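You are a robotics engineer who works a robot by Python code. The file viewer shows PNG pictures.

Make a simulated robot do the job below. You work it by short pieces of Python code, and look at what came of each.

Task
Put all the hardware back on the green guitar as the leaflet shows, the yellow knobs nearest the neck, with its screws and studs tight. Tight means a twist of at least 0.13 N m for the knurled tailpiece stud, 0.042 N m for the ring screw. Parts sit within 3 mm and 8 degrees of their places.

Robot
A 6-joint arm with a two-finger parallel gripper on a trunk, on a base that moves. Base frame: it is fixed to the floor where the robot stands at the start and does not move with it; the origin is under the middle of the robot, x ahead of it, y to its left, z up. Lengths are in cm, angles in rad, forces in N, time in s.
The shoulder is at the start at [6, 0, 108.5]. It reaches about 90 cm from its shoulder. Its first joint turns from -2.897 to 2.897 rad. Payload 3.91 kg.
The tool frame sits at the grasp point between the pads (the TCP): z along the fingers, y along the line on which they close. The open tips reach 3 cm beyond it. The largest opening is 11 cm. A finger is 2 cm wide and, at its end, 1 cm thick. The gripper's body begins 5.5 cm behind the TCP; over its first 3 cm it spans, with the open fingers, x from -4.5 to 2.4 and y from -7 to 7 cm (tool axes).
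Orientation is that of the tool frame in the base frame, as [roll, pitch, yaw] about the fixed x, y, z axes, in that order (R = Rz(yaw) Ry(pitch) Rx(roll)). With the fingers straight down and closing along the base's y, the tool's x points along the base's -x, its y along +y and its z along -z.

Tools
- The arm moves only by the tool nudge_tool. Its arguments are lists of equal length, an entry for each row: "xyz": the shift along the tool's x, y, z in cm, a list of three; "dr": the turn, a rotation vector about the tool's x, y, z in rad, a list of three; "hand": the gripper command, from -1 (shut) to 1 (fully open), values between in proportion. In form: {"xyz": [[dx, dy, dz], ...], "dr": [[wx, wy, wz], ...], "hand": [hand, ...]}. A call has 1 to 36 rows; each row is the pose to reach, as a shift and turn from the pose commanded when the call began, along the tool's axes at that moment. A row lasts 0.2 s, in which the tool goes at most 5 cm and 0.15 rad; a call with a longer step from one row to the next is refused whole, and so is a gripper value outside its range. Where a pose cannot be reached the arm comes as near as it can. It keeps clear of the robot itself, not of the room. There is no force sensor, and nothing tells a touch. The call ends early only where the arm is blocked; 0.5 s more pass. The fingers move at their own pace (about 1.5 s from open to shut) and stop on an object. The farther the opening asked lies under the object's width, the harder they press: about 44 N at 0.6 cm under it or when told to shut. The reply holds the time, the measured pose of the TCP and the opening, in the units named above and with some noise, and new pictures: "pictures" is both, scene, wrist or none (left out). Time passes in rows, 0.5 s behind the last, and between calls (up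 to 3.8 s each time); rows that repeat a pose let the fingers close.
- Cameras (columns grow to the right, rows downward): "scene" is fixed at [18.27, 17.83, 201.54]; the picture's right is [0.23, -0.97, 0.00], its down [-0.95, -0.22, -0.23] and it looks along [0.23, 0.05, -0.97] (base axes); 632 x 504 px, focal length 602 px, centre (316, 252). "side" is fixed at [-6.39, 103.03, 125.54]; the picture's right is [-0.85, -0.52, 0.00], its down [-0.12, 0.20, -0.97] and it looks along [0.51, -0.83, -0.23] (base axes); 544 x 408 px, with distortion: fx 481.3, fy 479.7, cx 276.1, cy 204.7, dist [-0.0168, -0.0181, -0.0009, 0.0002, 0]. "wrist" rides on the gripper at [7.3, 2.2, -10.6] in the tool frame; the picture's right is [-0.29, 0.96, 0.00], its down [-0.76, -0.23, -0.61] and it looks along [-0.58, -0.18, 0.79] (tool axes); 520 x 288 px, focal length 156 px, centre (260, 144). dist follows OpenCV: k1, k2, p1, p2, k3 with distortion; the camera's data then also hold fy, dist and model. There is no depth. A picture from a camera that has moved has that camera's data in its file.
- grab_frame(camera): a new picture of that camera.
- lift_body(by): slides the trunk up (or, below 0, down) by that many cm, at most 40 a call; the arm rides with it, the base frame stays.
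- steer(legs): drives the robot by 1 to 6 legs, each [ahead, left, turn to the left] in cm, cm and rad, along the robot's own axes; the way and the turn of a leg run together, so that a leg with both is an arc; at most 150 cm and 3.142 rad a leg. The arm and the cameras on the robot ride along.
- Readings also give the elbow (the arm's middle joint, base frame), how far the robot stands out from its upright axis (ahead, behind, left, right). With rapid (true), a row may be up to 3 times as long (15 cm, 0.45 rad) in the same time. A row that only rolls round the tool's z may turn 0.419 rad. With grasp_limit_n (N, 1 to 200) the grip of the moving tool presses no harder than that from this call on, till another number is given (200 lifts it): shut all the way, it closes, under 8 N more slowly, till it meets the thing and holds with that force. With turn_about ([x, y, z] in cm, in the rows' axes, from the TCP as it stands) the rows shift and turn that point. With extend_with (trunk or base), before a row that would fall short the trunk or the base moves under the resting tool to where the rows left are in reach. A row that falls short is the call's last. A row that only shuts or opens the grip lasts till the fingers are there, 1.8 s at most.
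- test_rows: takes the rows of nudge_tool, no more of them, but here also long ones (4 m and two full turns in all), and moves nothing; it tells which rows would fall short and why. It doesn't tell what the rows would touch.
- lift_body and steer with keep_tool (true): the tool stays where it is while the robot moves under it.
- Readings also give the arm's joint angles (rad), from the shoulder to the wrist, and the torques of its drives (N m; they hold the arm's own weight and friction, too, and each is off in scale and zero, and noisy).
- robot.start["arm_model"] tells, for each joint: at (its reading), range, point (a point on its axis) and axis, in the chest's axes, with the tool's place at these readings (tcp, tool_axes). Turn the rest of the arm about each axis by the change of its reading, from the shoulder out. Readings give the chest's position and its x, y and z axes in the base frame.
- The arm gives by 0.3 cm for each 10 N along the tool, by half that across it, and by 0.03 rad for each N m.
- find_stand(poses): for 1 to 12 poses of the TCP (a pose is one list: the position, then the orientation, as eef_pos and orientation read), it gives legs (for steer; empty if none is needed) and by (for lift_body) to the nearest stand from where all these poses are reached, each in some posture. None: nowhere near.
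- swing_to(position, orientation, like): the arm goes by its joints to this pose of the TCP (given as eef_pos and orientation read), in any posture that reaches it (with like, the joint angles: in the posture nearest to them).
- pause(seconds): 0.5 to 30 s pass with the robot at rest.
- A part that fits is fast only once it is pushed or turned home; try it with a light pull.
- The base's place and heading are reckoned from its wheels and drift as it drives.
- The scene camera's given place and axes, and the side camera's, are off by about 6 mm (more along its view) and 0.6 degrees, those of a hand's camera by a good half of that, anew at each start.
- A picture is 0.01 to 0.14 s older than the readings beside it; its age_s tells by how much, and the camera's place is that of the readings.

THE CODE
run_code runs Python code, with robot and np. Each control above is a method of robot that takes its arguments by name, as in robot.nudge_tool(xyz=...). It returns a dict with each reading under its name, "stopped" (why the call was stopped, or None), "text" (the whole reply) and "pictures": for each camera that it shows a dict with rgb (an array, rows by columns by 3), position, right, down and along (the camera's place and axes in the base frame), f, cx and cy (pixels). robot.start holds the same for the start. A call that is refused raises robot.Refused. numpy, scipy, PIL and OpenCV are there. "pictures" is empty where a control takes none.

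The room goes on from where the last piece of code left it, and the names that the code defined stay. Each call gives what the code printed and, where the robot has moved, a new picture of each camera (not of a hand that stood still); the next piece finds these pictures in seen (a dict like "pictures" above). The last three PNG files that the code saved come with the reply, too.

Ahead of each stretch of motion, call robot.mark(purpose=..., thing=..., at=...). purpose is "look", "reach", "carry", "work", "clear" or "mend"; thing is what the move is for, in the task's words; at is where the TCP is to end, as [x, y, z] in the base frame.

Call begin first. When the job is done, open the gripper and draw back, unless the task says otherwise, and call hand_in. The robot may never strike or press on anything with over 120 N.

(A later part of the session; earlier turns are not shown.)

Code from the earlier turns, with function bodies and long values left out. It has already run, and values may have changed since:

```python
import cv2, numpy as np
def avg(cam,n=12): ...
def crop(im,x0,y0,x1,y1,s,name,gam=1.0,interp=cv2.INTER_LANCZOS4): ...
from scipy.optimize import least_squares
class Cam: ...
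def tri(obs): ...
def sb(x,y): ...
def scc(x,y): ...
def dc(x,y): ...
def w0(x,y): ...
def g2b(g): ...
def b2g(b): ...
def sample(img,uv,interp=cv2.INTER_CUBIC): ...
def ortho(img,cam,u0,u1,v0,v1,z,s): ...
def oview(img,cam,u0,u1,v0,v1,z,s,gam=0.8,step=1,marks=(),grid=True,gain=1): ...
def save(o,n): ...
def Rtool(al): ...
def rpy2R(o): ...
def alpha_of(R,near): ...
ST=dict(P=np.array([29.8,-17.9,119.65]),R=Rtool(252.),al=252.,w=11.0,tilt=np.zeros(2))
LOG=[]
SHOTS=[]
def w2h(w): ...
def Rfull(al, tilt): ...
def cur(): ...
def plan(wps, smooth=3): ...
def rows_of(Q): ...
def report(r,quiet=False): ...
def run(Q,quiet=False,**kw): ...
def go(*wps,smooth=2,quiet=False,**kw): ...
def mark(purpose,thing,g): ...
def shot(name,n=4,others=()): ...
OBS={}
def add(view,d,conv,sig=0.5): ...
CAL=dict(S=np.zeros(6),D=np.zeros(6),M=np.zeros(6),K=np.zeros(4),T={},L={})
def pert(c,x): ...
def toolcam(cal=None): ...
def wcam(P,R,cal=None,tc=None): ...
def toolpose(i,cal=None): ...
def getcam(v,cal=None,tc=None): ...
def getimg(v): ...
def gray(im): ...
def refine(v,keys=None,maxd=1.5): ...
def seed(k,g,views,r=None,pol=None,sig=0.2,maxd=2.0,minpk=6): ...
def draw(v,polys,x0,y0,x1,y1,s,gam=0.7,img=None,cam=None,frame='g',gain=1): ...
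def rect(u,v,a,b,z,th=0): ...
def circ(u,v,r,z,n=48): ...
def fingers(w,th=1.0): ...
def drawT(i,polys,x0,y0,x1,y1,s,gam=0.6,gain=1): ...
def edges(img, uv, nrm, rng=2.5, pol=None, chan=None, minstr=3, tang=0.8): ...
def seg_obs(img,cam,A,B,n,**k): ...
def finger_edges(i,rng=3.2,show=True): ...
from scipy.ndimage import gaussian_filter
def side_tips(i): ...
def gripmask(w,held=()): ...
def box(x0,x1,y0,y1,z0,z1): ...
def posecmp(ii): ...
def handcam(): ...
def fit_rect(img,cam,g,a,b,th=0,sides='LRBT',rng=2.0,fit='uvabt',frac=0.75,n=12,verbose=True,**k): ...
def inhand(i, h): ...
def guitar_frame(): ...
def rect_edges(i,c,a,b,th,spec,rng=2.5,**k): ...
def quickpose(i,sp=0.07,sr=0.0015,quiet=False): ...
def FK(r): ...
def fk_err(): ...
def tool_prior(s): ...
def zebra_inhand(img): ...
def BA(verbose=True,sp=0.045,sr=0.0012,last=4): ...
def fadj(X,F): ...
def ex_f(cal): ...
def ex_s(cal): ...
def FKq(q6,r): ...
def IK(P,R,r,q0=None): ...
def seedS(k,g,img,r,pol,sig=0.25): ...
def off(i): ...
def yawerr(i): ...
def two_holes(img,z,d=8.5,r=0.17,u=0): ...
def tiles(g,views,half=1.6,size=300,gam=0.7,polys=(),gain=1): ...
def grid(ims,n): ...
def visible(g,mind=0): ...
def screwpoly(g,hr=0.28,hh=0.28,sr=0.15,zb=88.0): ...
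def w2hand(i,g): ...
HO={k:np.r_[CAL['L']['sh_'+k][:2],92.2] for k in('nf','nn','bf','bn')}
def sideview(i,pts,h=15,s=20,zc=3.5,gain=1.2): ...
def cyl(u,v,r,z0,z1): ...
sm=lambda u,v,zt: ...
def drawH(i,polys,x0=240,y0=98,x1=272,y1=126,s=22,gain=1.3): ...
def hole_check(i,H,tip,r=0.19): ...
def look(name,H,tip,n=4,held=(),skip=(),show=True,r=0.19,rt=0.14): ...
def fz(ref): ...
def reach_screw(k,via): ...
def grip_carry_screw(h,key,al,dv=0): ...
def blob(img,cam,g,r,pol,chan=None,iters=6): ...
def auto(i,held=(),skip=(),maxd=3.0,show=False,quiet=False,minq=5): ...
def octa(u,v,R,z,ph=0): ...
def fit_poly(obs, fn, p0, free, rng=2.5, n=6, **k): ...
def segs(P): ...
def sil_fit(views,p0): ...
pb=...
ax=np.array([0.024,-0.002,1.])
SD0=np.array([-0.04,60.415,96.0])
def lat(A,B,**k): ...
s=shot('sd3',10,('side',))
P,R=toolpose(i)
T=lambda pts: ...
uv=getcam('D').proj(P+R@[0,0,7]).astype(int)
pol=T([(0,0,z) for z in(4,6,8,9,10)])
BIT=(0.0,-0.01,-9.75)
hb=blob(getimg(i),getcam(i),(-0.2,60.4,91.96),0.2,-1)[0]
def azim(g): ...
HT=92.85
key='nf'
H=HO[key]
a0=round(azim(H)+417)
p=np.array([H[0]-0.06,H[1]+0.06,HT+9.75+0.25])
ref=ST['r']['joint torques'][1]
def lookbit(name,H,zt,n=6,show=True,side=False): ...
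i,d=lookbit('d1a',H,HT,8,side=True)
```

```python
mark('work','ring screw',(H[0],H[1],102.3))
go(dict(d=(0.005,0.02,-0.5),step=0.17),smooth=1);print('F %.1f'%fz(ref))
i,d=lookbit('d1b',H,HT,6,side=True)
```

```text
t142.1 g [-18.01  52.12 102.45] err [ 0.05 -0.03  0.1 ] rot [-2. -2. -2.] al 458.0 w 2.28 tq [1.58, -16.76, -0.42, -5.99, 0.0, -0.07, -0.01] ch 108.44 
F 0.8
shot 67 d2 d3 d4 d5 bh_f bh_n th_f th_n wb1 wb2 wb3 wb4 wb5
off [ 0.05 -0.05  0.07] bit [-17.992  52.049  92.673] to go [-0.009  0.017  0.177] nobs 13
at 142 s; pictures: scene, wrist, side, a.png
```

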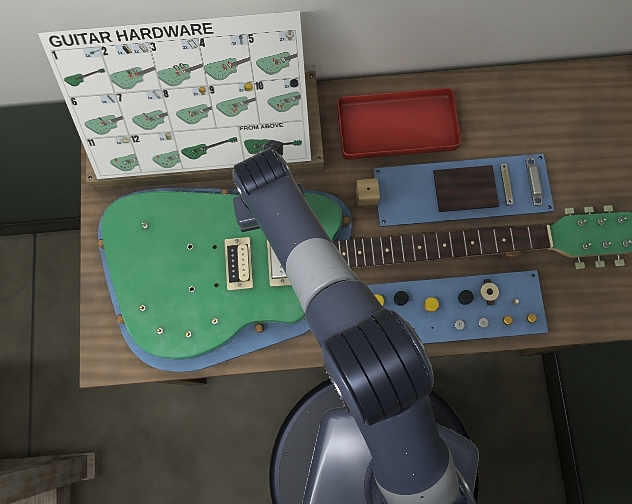

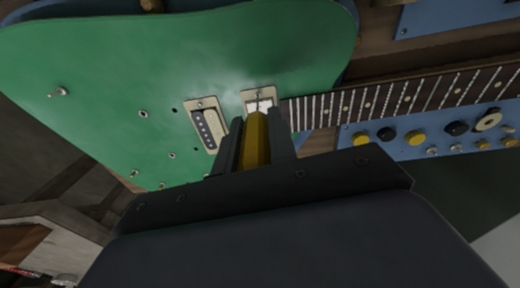

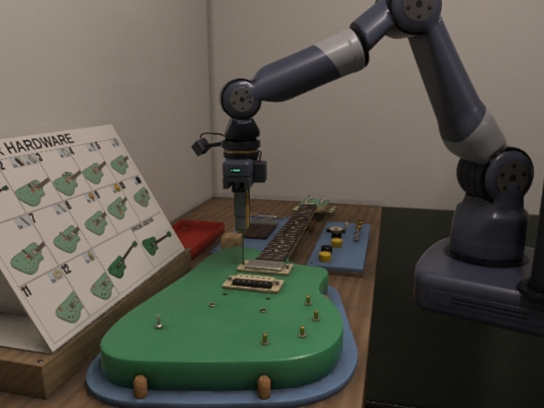

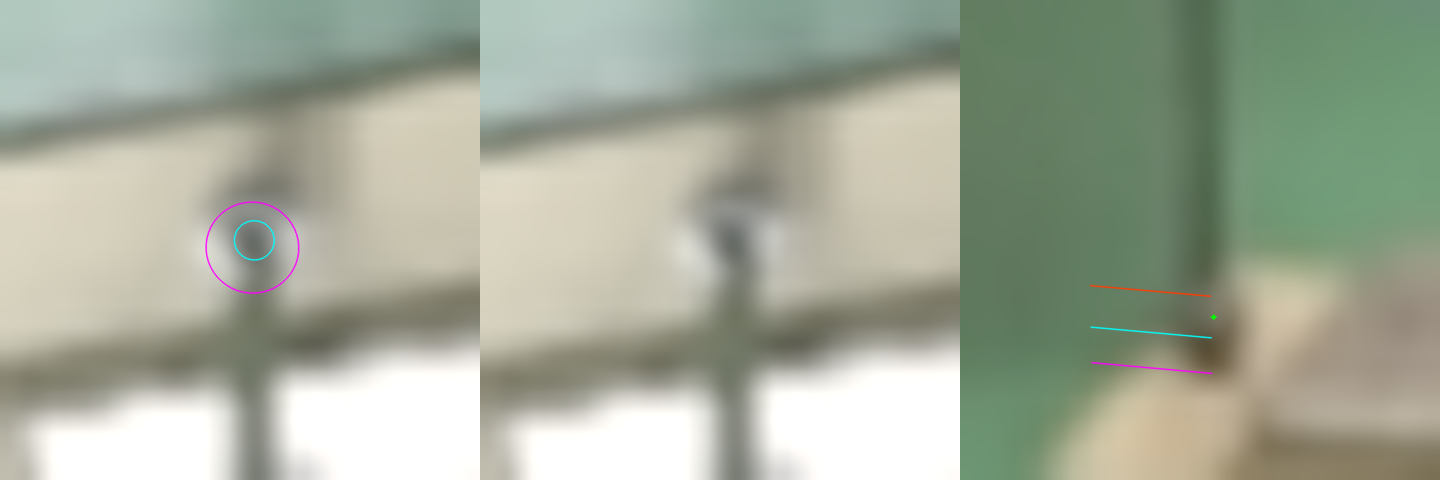

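```python
def roll(deg,step=23.5,quiet=False,**kw):
    n=int(np.ceil(abs(deg)/step)); a=np.radians(deg)*np.arange(1,n+1)/n
    r=robot.nudge_tool(xyz=[[0,0,0]]*n,dr=[[0,0,float(-x)] for x in a],hand=[w2h(ST['w'])]*n,**kw)
    ST['al']+=deg; ST['R']=Rfull(ST['al'],ST['tilt']); ST['r']=r; report(r,quiet and not r['stopped'])
    if r['stopped']: print(r['text']); raise RuntimeError('stopped')
    return r
print('tq7 so far',np.mean([l['r']['joint torques'][6] for l in LOG]),np.std([l['r']['joint torques'][6] for l in LOG]))
go(dict(d=(0,0,-0.2),step=0.2),smooth=1);print('F %.1f'%fz(ref))
i,d=lookbit('d1c',H,HT,4,show=False)
roll(-120);print('F %.1f'%fz(ref))
i,d=lookbit('d1d',H,HT,6,side=True)
```

```text
tq7 so far 0.012674418604651164 0.028750102875636008
t142.5 g [-18.01  52.08 102.43] err [ 0.05 -0.06  0.28] rot [ 0. -2. -2.] al 458.0 w 2.28 tq [0.99, -15.23, -0.39, -4.94, -0.16, -0.15, 0.03] ch 108.44 
F 3.9
off [ 0.05 -0.09  0.26] bit [-17.999  52.03   92.655] to go [-0.002  0.036  0.195] nobs 13
t144.2 g [-17.92  52.05 102.35] err [ 0.13 -0.1   0.2 ] rot [-2.  2. -0.] al 338.0 w 2.28 tq [2.24, -16.49, -0.46, -4.91, -0.32, 0.19, -0.02] ch 108.44 
F 1.4
shot 69 bh_f bh_n np0 np1 np2 np3 np4 np5 wb0 wb1 wb2 wb3 wb4 wb5
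off [ 0.08 -0.01  0.24] bit [-18.001  52.126  92.635] to go [ 0.    -0.06   0.215] nobs 14
at 144 s; pictures: scene, wrist, side, a.png
```

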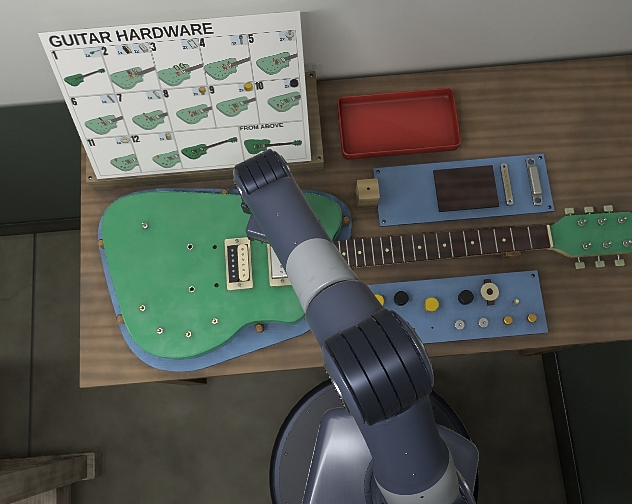

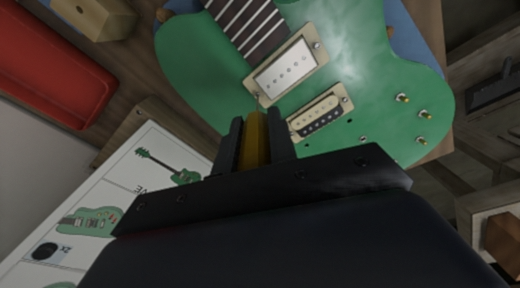

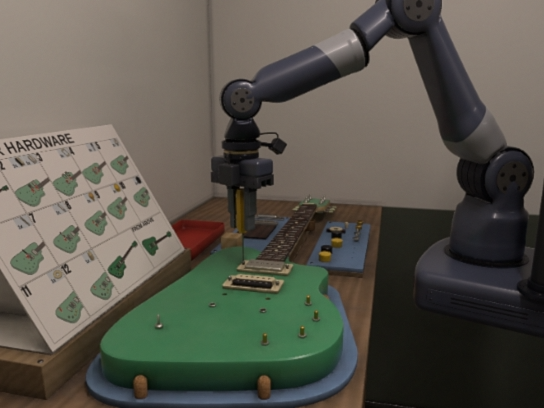

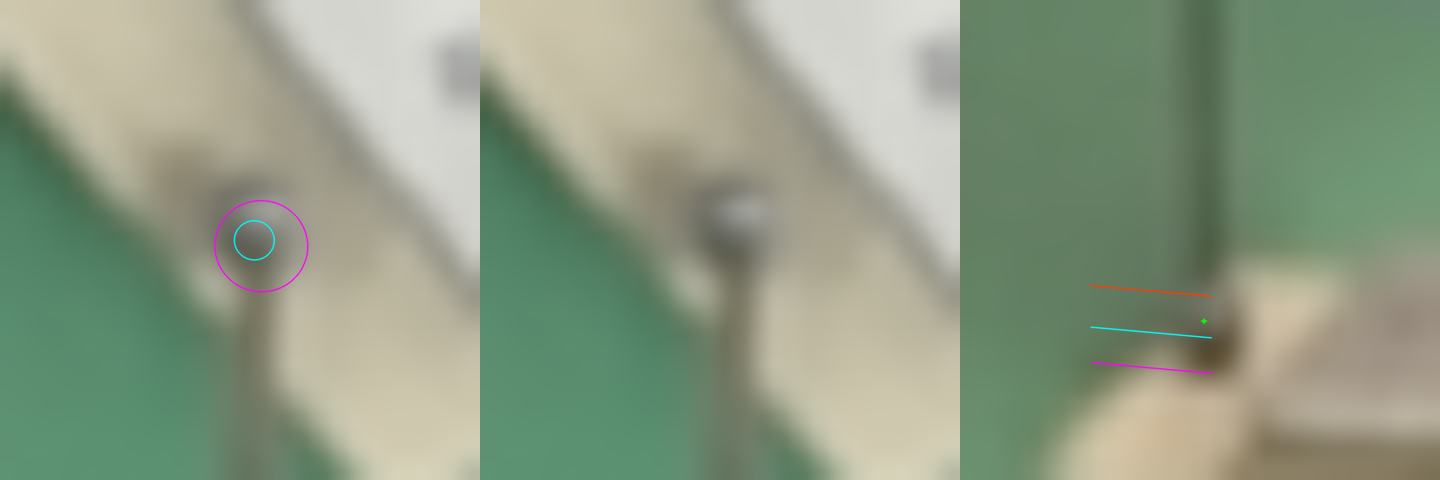

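```python
go(dict(d=(0,0,-0.1)),smooth=1,quiet=True)
roll(-210);print('F %.1f'%fz(ref),ST['r']['joint angles'])
i,d=lookbit('d1e',H,HT,6,side=True)
```

```text
t146.8 g [-17.9   52.01 102.32] err [ 0.15 -0.14  0.27] rot [ 1.  4. -4.] al 128.0 w 2.28 tq [1.1, -15.13, -0.38, -4.53, -0.05, 0.04, 0.04] ch 108.44 
F 4.1 [-0.716, 0.674, 0.0, 1.3, 0.003, 1.162, 2.883]
shot 70 d6 bh_f bh_n th_f th_n wb0 wb1 wb2 wb3 wb4 wb5
off [ 0.13 -0.12  0.22] bit [-17.971  52.037  92.52 ] to go [-0.029  0.029  0.33 ] nobs 11
at 147 s; pictures: scene, wrist, side, a.png
```

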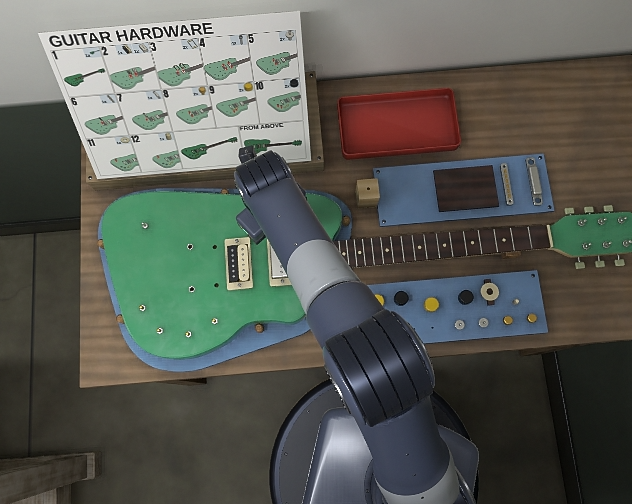

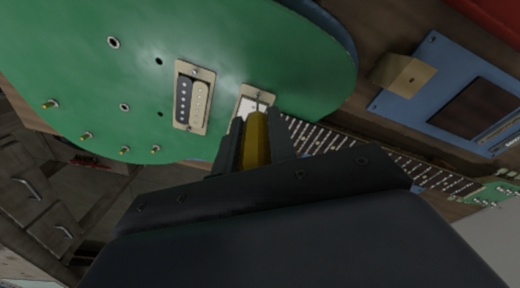

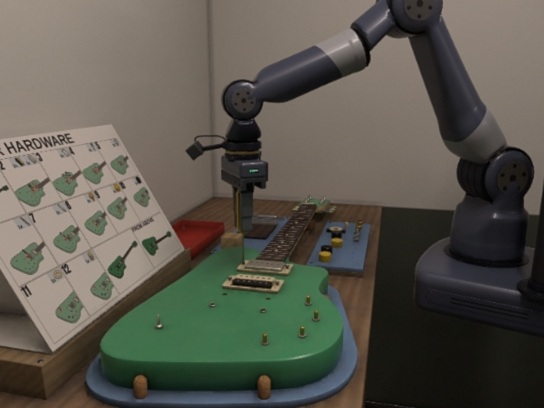

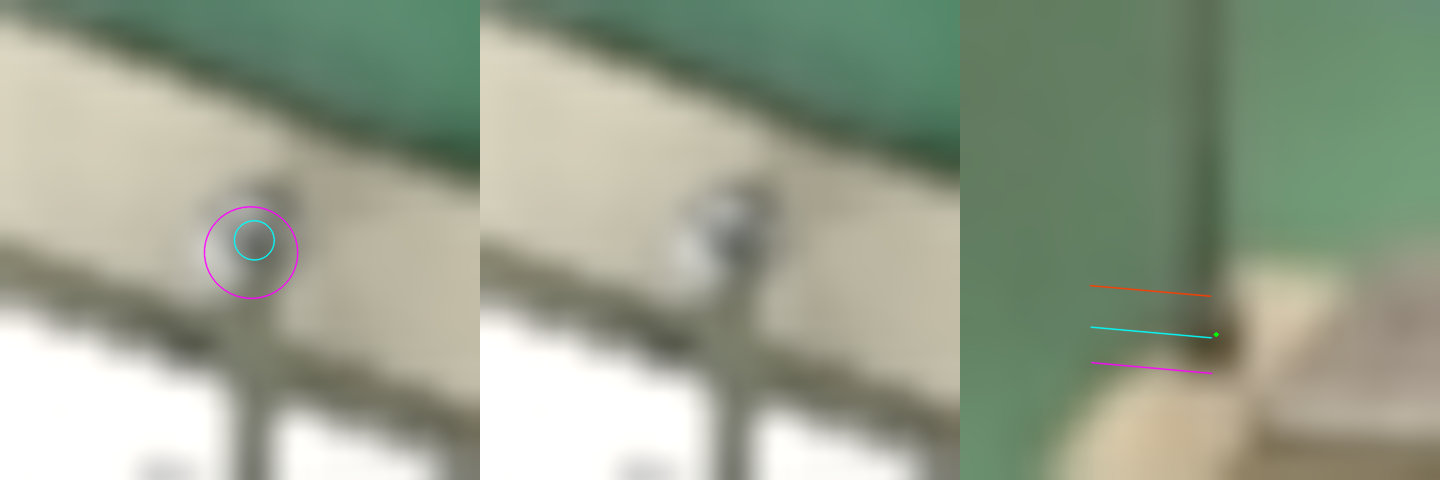

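```python
go(dict(d=(0,0,0.55),step=0.3),smooth=1,quiet=True)
roll(330,quiet=True)
i,d=lookbit('d1f',H,92.72,4,show=False)
go(dict(d=(d[0]*.4,d[1]*.4,-0.62),step=0.21),smooth=1);print('F %.1f'%fz(ref))
i,d=lookbit('d1g',H,92.72,6,side=True)
```

```text
off [ 0.17 -0.08  0.06] bit [-17.863  52.057  92.909] to go [-0.138  0.009 -0.189] nobs 14
t151.9 g [-18.07  51.83 102.3 ] err [ 0.04 -0.32  0.32] rot [-0. -7. -1.] al 458.0 w 2.28 tq [0.15, -14.76, -0.3, -5.38, 0.28, -0.1, 0.05] ch 108.44 
F 4.8
shot 72 d2 d3 d4 d5 bh_f bh_n th_f th_n wb1 wb2 wb3 wb4 wb5
off [ 0.06 -0.12  0.26] bit [-18.003  52.03   92.491] to go [0.002 0.036 0.229] nobs 13
at 152 s; pictures: scene, wrist, side, a.png
```

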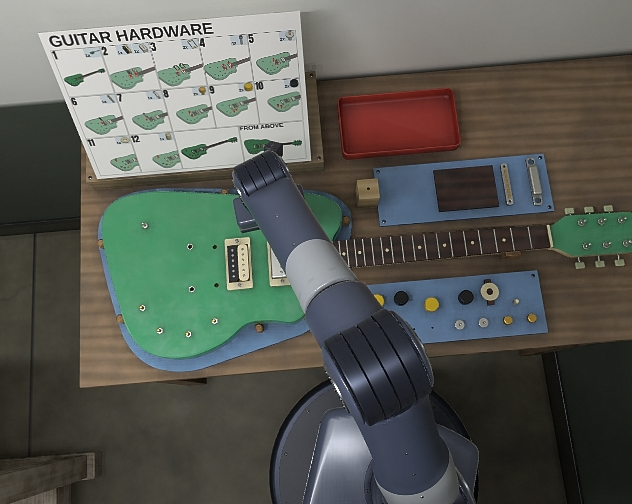

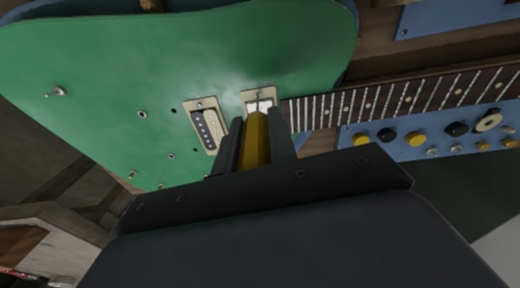

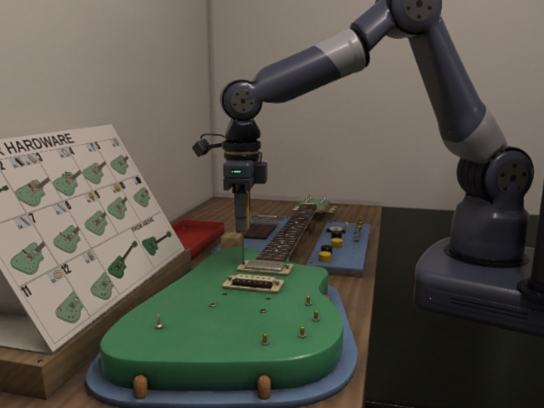

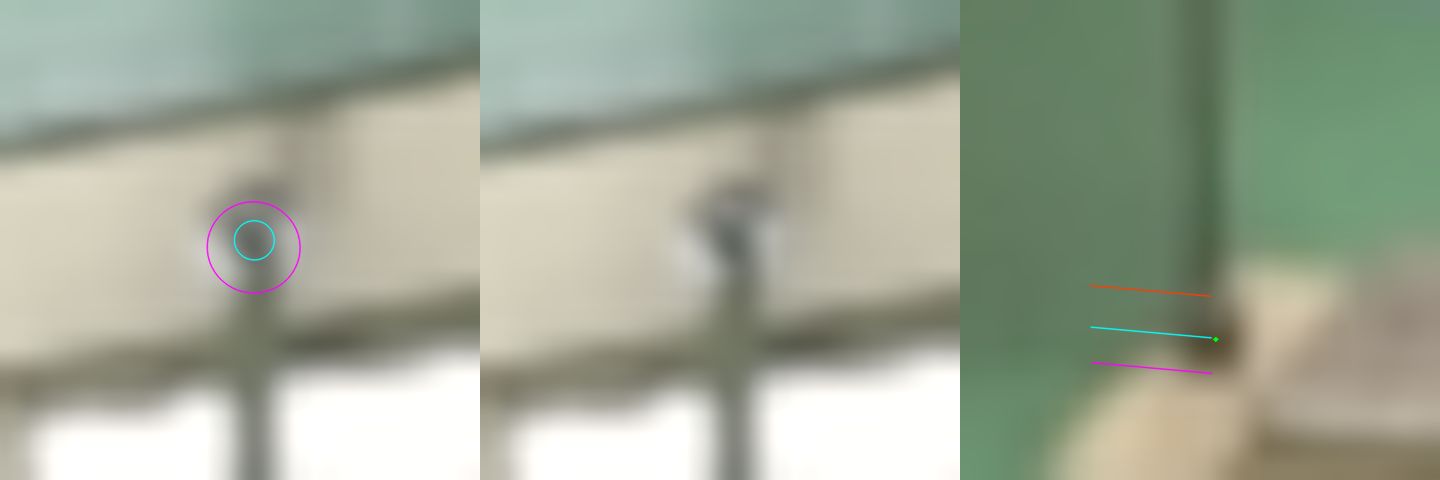

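```python
def tq7(): return ST['r']['joint torques'][6]
go(dict(d=(0.01,0.02,-0.08)),smooth=1,quiet=True)
for a in (120,70,47,47,46):
    roll(-a,quiet=True);r=ST['r'];print('al',ST['al'],'tq7',tq7(),'F %.1f'%fz(ref),'z',r['eef_pos'][2],fk_err()[0],'w',r['grip_width'],r['joint torques'])
    if abs(tq7())>0.085: break
i,d=lookbit('d1h',H,92.6,6,side=True)
```

```text
al 338.0 tq7 0.01 F 6.7 z 102.28 [ 0.   -0.14  0.34] w 2.28 [0.68, -13.79, -0.45, -4.64, 0.02, 0.05, 0.01]
al 268.0 tq7 0.04 F 6.5 z 102.17 [ 0.02 -0.14  0.29] w 2.28 [0.61, -13.9, -0.38, -4.74, 0.28, -0.1, 0.04]
al 221.0 tq7 0.02 F 4.2 z 102.16 [-0.02 -0.19  0.26] w 2.28 [0.19, -15.05, -0.43, -5.25, 0.43, -0.14, 0.02]
al 174.0 tq7 0.02 F 5.3 z 102.15 [ 0.12 -0.15  0.28] w 2.28 [0.9, -14.5, -0.4, -4.26, 0.42, -0.28, 0.02]
al 128.0 tq7 0.04 F 4.4 z 102.15 [ 0.09 -0.18  0.28] w 2.28 [1.66, -14.97, -0.51, -5.66, 0.11, -0.2, 0.04]
shot 73 d6 bh_f bh_n th_f th_n wb0 wb1 wb2 wb3 wb4 wb5
off [ 0.13 -0.12  0.28] bit [-17.981  52.038  92.432] to go [-0.02   0.028  0.168] nobs 11
at 158 s; pictures: scene, wrist, side, a.png
```

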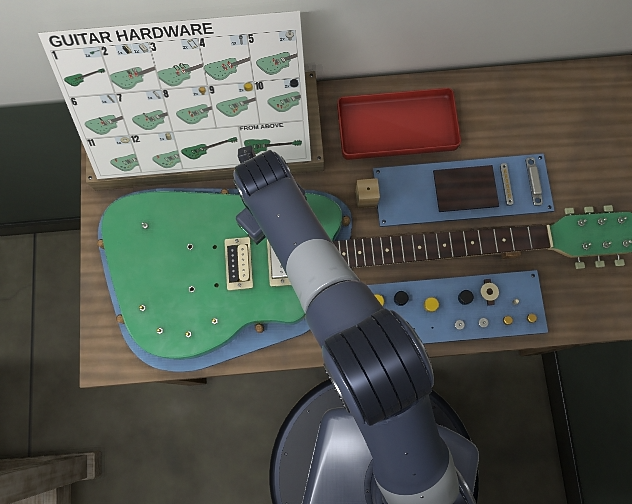

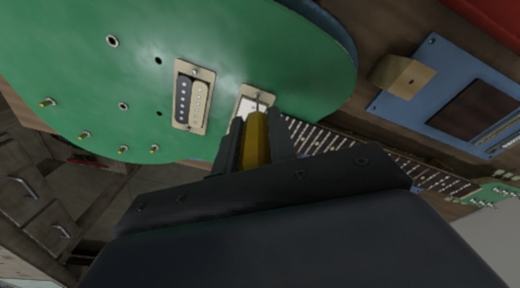

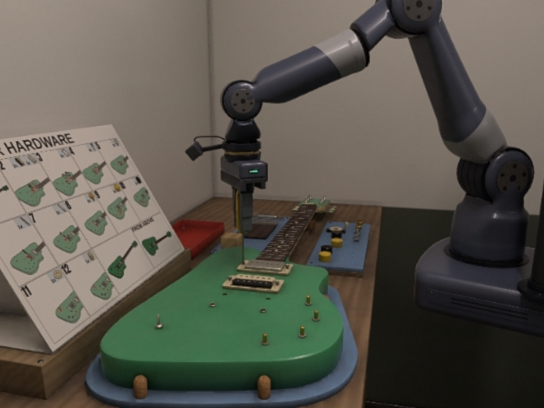

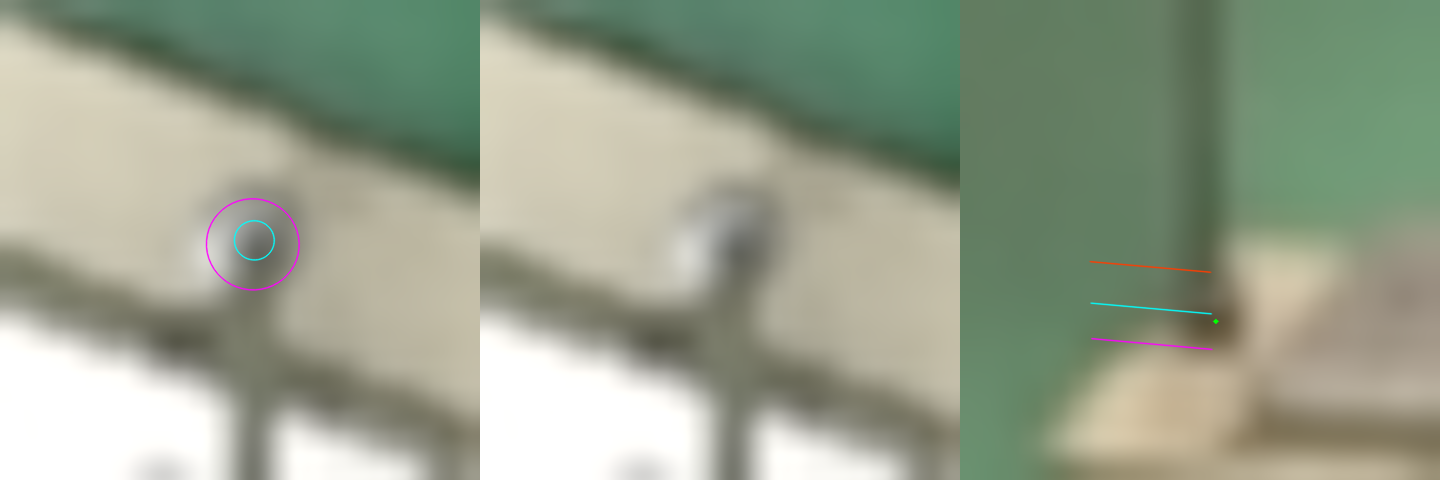

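```python
def side_shift(i,j,zc=-4,hw=14,hh=16):
    P,R=toolpose(i);c=getcam('D');uv=c.proj(P+R@[0,0,zc]);a=gray(SHOTS[i]['side']);b=gray(SHOTS[j]['side'])
    X,Y=np.meshgrid(uv[0]+np.arange(-hw,hw+1.),uv[1]+np.arange(-hh,hh+1.));A=sample(gaussian_filter(a,.8),np.stack([X,Y],-1));b=gaussian_filter(b,.8)
    from scipy.ndimage import map_coordinates
    A=map_coordinates(gaussian_filter(a,.8),[Y-.5,X-.5],order=3)
    so=least_squares(lambda x:(map_coordinates(b,[Y-.5+x[1],X-.5+x[0]],order=3)*x[2]-A).ravel(),[0,0,1.],loss='soft_l1',f_scale=2,diff_step=None)
    k=(c.proj(P+R@[0,0,zc]+[0,0,-1])-uv)[1]
    return round(so.x[1]/k,3),round(so.x[0]/k,3)
print(side_shift(66,67,-6),side_shift(67,72,-6),side_shift(70,73,-6))
```

```text
(np.float64(0.495), np.float64(-0.032)) (np.float64(0.223), np.float64(0.088)) (np.float64(0.077), np.float64(-0.038))
at 158 s; pictures: none, as the robot has not moved
```

```python
def reengage(H,a0,zbit,press=0.22,lift=0.55):
    # lift out, wind back, set in again; zbit: height of the bit when seated
    go(dict(d=(0,0,lift),step=0.3),smooth=1,quiet=True)
    roll(a0-ST['al'],quiet=True)
    i,d=lookbit('re',H,zbit,4,show=False)
    c=np.where(abs(d[:2])>0.03,d[:2]*0.5,0)
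    go(dict(d=(c[0],c[1],d[2]-press),step=0.21),smooth=1,quiet=True)
    i,d=lookbit('in',H,zbit,4,show=False,side=True);print('F %.1f'%fz(ref),ST['r']['joint torques'])
    return i,d
def drive(steps,lim=0.085):
    for a in steps:
        roll(-a,quiet=True);r=ST['r'];print(' al',ST['al'],'tq7',tq7(),'F %.1f'%fz(ref),'z',r['eef_pos'][2],'w',r['grip_width'],r['joint torques'])
        if abs(tq7())>lim: return True
    return False
i1,d=reengage(H,a0,92.42,0.25);print(side_shift(72,i1,-6))
assert abs(d[2])<0.09
hit=drive([70,70,47,47,47,47])
i,d=lookbit('d1i',H,92.55,6,side=True);print(side_shift(73,i,-6))
```

```text
off [ 0.07 -0.06  0.04] bit [-17.988  52.084  92.737] to go [-0.012 -0.018 -0.317] nobs 13
off [ 0.09 -0.09  0.43] bit [-17.994  52.037  92.558] to go [-0.007  0.029 -0.138] nobs 13
F 9.7 [1.16, -12.28, -0.35, -4.32, -0.24, -0.65, 0.02]
(np.float64(-0.064), np.float64(-0.081))
Traceback (most recent call last):
  File "code95", line 17, in <module>
    assert abs(d[2])<0.09
           ^^^^^^^^^^^^^^
AssertionError
at 163 s; pictures: scene, wrist, side
```

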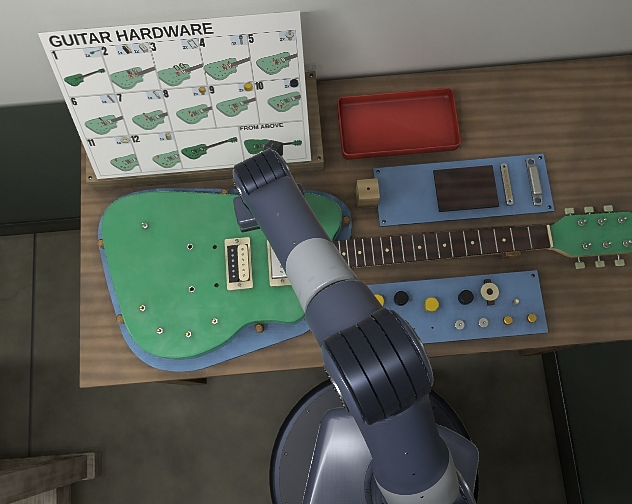

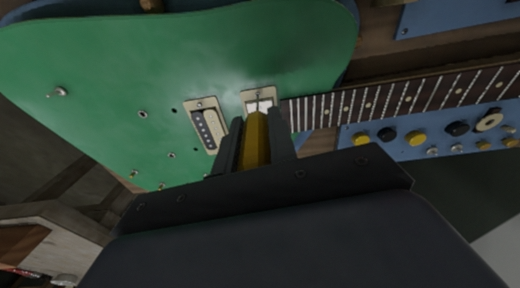

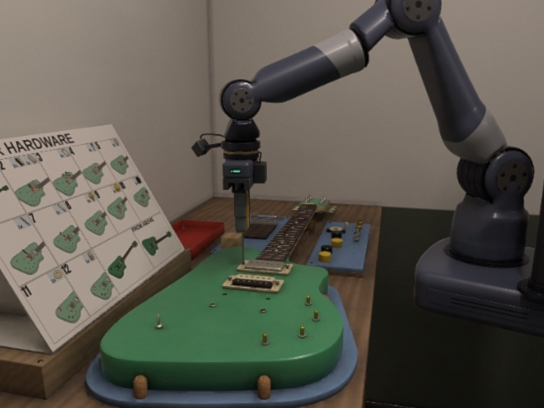

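```python
for a in (35,35):
    roll(-a,step=12,quiet=True);r=ST['r'];print(' al',ST['al'],'tq7',tq7(),'F %.1f'%fz(ref),'z',r['eef_pos'][2],fk_err()[0],r['joint torques'])
    if fz(ref)<7: break
i,d=lookbit('d1j',H,92.42,6,side=True)
```

```text
al 423.0 tq7 0.0 F 8.3 z 102.36 [ 0.03 -0.22  0.4 ] [0.94, -12.99, -0.4, -3.92, 0.0, -0.09, 0.0]
 al 388.0 tq7 0.0 F 8.5 z 102.36 [ 0.02 -0.17  0.37] [0.86, -12.88, -0.28, -4.09, 0.05, -0.04, 0.0]
shot 76 np3 np5
off [ 0.07 -0.14  0.4 ] bit [-18.021  52.049  92.535] to go [ 0.021  0.017 -0.115] nobs 2
at 164 s; pictures: scene, wrist, side, a.png
```

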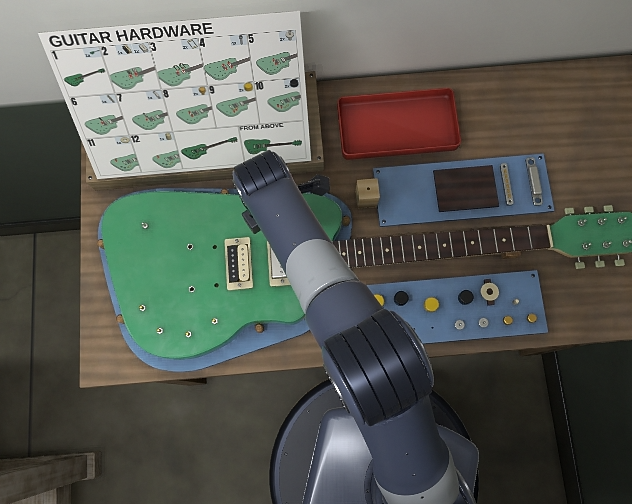

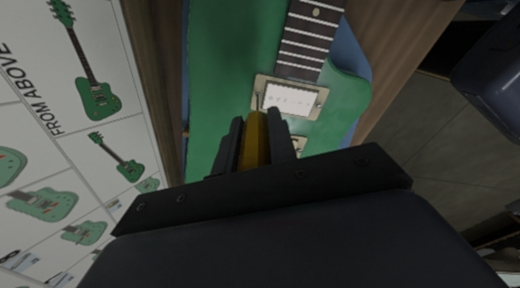

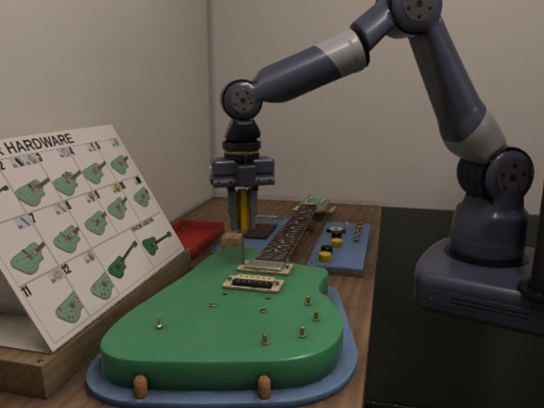

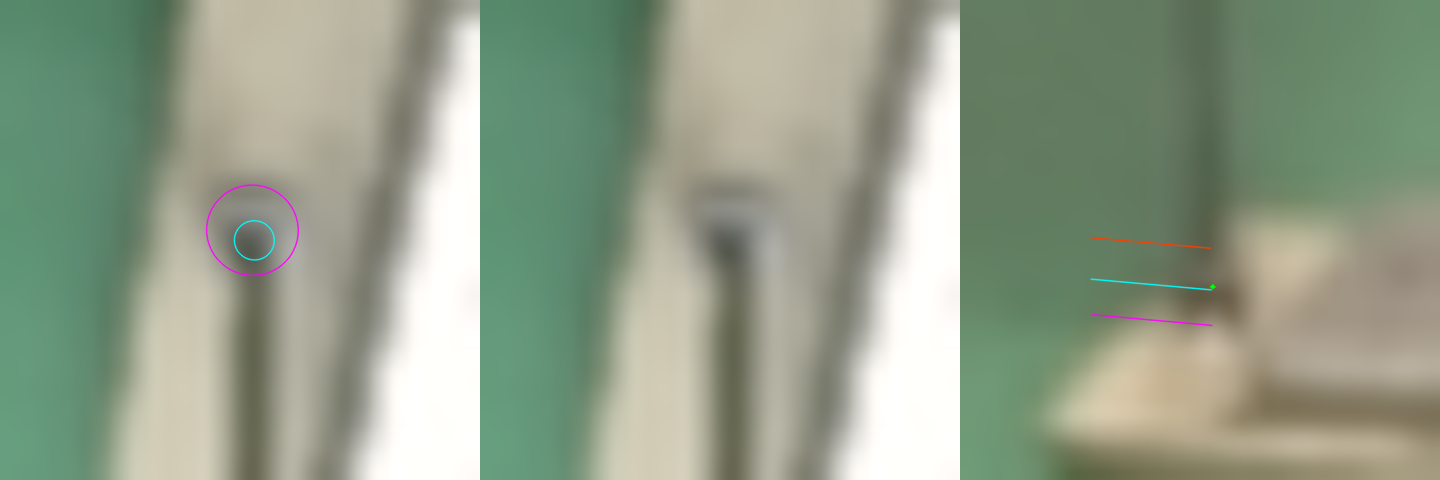

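```python
hit=drive([70,70,60,60])
i,d=lookbit('d1k',H,92.55,6,side=True);print(side_shift(73,i,-6))
```

```text
al 318.0 tq7 0.04 F 6.7 z 102.35 w 2.28 [0.92, -13.8, -0.42, -4.67, 0.11, 0.08, 0.04]
 al 248.0 tq7 0.04 F 6.5 z 102.33 w 2.28 [-0.06, -13.91, -0.36, -4.92, 0.37, -0.12, 0.04]
 al 188.0 tq7 0.05 F 5.3 z 102.32 w 2.28 [0.75, -14.53, -0.39, -4.39, 0.31, -0.24, 0.05]
 al 128.0 tq7 0.03 F 5.5 z 102.34 w 2.28 [1.29, -14.43, -0.4, -4.16, 0.17, -0.2, 0.03]
shot 77 d6 bh_f bh_n th_f th_n wb0 wb1 wb2 wb3 wb4 wb5
off [ 0.1  -0.1   0.36] bit [-17.969  52.027  92.492] to go [-0.032  0.039  0.058] nobs 11
(np.float64(-0.025), np.float64(-0.05))
at 168 s; pictures: scene, wrist, side, a.png
```

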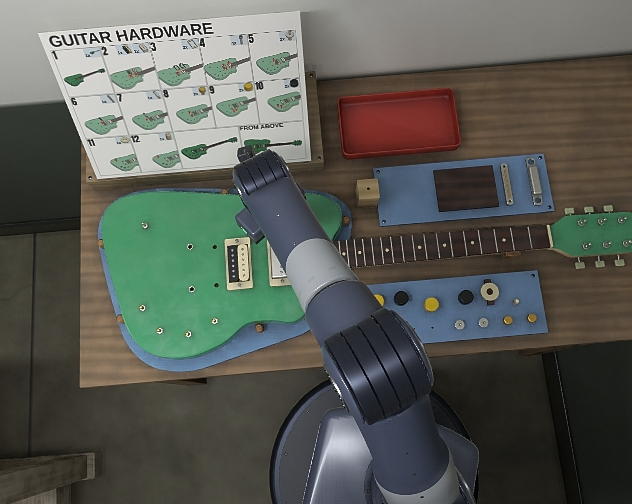

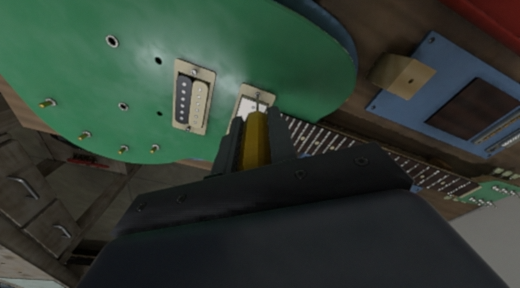

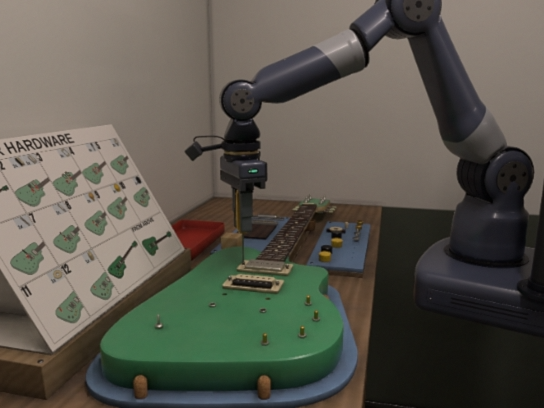

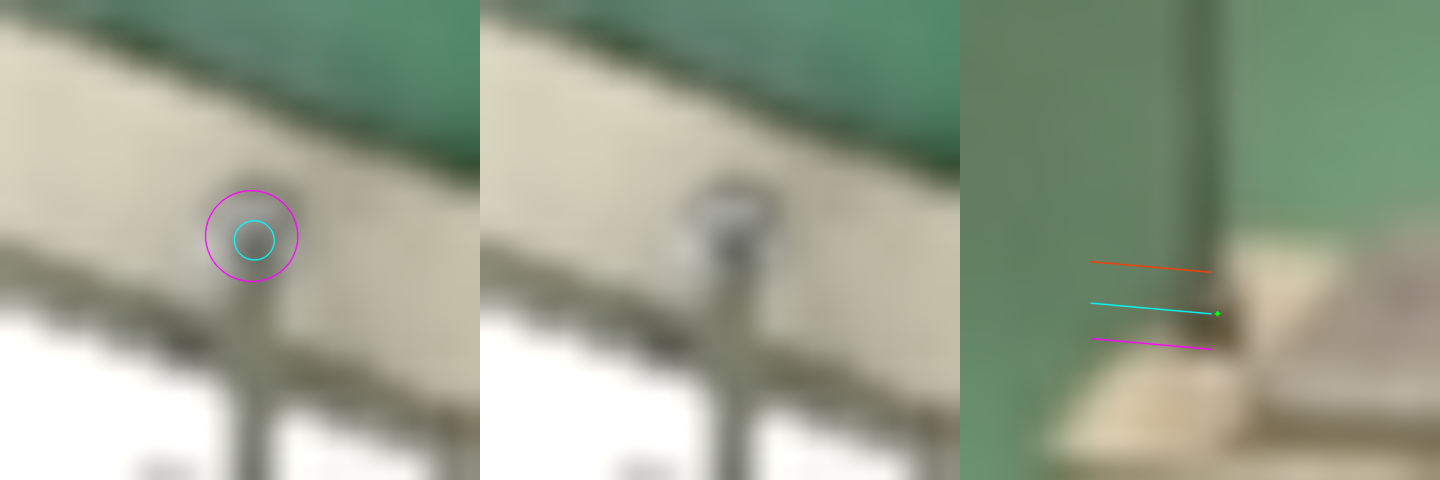

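```python
go(dict(d=(0,0,0.8),step=0.4),smooth=1,quiet=True)
roll(a0-ST['al'],quiet=True)
i,d=lookbit('d1l',H,92.5,10,show=False,side=True)
def headview(js,H,s=30):
    uv=getcam('D').proj(g2b(np.r_[H[:2],92.6])).astype(int);o=[]
    for j in js:
        o.append(np.vstack([draw('D',[[np.r_[H[:2],z]+[0,.5,0],np.r_[H[:2],z]+[0,1,0]] for z in(92.2,92.5,92.85)],uv[0]-7,uv[1]-7,uv[0]+7,uv[1]+7,s,img=SHOTS[j]['side'],gain=1.4),
          tiles(np.r_[H[:2],92.6],[j],0.9,14*s,gain=1.1,polys=[[np.r_[H[:2],z]+[.35,0,0],np.r_[H[:2],z]+[.7,0,0]] for z in(92.2,92.5,92.85)])[0]]))
    return np.hstack(o)
save(headview([41,66,i],H),'a.png')
```

```text
off [ 0.16 -0.07  0.11] bit [-17.984  52.08   93.038] to go [-0.016 -0.014 -0.538] nobs 13
at 173 s; pictures: scene, wrist, side, a.png
```

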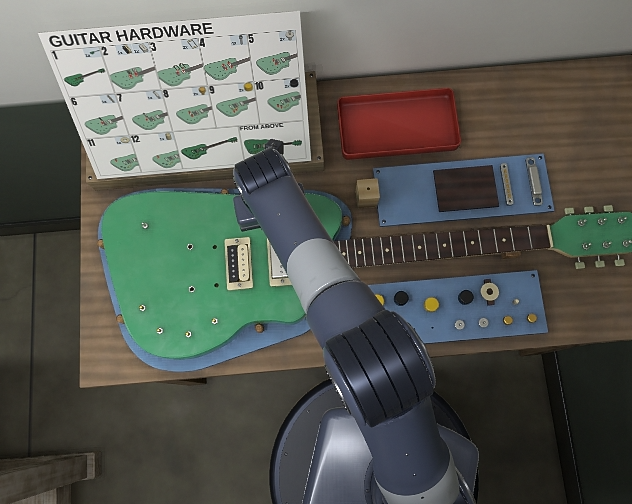

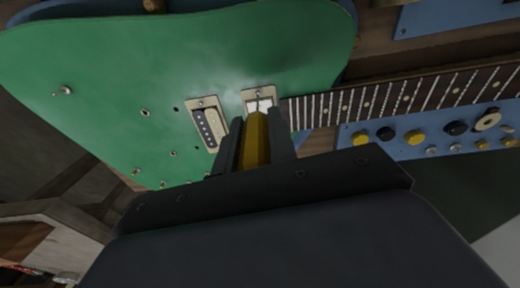

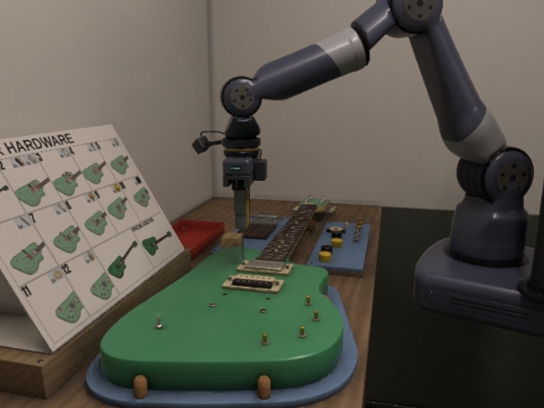

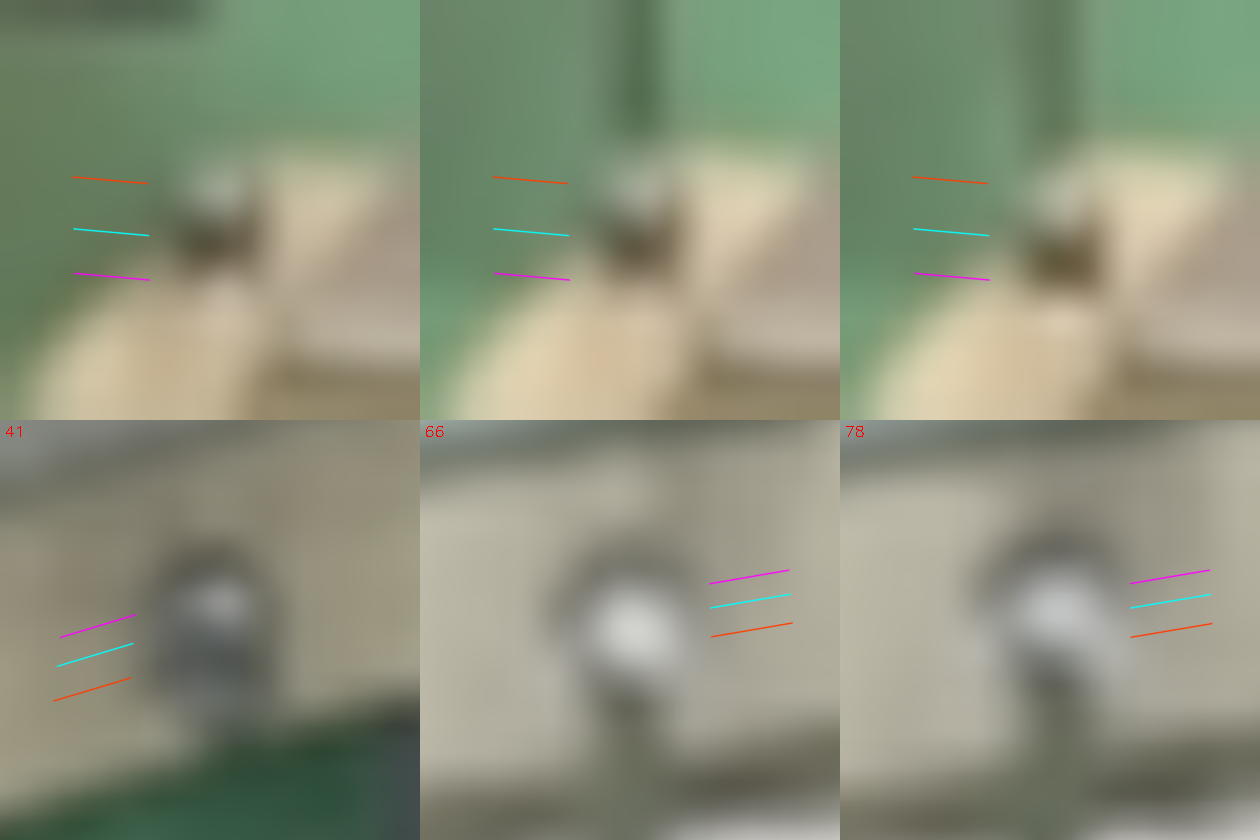

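```python
import inspect
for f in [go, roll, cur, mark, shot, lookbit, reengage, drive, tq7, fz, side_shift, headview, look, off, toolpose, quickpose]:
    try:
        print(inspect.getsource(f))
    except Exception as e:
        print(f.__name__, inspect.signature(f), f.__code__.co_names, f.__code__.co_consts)
print({k:v for k,v in ST.items() if k!='r'})
print(ST['r']['text'])
```

```text
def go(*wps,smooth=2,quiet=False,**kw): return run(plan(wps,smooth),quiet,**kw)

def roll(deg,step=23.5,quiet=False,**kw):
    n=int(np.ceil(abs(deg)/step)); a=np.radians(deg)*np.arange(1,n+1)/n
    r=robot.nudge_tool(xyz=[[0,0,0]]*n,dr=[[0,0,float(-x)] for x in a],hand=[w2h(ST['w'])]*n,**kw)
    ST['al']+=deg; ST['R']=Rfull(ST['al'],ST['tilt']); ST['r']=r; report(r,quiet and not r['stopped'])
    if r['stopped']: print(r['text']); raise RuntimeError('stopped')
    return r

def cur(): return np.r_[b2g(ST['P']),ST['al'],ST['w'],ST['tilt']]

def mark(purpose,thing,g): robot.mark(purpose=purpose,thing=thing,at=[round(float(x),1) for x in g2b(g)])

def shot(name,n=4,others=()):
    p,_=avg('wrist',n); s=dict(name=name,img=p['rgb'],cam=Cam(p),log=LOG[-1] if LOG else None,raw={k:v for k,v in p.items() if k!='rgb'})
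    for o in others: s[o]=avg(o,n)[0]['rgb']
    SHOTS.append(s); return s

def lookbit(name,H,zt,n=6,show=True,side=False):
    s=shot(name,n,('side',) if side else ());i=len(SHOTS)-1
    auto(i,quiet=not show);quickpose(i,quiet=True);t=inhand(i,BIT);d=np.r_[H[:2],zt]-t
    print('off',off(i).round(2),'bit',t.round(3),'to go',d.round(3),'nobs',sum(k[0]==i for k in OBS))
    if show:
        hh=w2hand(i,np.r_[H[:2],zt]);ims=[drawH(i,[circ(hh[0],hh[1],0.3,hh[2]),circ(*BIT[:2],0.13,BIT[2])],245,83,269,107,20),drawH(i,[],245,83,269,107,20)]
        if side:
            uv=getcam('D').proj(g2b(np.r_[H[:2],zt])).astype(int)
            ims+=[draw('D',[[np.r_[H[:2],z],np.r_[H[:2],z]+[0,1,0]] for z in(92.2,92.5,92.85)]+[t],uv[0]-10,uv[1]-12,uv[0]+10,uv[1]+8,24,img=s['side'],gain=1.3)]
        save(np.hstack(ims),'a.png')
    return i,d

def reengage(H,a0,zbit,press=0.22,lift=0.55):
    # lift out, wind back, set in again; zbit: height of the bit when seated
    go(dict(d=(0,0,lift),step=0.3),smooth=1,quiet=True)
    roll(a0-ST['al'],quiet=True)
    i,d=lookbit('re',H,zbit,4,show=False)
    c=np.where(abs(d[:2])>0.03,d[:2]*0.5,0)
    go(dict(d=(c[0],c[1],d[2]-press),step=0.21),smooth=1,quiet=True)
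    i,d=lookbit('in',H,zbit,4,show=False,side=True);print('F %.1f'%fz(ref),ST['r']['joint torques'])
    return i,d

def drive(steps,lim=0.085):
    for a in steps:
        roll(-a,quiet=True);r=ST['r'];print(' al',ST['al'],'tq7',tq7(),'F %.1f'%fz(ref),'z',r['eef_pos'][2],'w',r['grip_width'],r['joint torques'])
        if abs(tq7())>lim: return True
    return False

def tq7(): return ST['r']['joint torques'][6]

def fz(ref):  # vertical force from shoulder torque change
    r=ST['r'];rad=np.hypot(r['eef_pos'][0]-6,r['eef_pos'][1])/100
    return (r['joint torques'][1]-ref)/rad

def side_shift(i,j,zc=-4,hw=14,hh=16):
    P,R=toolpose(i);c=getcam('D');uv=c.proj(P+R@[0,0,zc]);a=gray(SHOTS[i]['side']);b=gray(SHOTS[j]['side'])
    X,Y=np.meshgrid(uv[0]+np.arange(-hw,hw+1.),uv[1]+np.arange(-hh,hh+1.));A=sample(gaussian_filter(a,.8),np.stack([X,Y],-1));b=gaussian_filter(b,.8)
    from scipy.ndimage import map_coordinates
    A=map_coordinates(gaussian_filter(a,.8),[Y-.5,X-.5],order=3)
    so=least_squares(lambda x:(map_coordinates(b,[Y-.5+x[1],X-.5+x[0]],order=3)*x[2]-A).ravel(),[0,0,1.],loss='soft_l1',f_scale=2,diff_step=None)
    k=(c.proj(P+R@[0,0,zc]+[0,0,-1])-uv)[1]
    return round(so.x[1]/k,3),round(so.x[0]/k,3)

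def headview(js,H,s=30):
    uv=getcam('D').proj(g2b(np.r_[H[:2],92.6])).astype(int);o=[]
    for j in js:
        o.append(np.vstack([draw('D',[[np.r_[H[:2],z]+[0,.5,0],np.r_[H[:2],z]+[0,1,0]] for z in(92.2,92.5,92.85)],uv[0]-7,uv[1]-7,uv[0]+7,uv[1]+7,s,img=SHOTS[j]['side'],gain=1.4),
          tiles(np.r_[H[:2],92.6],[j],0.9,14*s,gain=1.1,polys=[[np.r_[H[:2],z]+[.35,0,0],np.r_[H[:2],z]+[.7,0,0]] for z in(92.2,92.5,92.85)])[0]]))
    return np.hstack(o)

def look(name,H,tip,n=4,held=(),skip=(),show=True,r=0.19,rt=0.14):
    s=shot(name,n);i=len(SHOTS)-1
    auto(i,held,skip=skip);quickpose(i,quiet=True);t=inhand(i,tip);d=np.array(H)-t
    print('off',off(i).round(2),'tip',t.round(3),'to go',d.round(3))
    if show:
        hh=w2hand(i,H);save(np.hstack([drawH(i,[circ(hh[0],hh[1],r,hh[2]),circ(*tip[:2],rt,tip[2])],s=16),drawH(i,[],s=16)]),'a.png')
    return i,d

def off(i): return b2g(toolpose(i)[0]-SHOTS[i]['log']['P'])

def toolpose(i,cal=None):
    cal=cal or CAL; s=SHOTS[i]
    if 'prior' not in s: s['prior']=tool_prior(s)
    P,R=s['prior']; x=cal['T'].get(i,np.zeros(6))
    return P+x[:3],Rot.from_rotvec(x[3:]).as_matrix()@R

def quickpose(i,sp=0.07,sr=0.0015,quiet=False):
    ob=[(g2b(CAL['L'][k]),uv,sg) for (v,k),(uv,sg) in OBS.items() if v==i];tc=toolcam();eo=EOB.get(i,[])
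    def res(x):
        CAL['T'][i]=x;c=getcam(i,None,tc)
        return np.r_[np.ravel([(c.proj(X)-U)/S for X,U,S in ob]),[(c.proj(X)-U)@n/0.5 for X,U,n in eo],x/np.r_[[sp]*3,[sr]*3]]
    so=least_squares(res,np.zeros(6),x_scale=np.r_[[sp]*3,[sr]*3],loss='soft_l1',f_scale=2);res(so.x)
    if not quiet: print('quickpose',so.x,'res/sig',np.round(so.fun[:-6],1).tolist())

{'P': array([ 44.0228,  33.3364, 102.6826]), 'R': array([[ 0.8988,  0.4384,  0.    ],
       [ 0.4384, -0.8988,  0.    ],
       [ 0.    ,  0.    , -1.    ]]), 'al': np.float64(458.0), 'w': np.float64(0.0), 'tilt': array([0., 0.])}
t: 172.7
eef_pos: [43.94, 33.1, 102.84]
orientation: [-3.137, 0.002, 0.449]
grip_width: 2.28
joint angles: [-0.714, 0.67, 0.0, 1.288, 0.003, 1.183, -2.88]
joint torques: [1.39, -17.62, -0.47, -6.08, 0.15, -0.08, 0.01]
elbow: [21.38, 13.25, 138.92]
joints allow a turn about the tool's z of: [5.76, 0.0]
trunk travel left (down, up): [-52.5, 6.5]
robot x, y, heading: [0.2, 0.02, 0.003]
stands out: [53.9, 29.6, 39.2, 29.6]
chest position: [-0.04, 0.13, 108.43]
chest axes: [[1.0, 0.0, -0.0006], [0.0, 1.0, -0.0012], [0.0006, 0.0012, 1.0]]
at 173 s; pictures: none, as the robot has not moved
```

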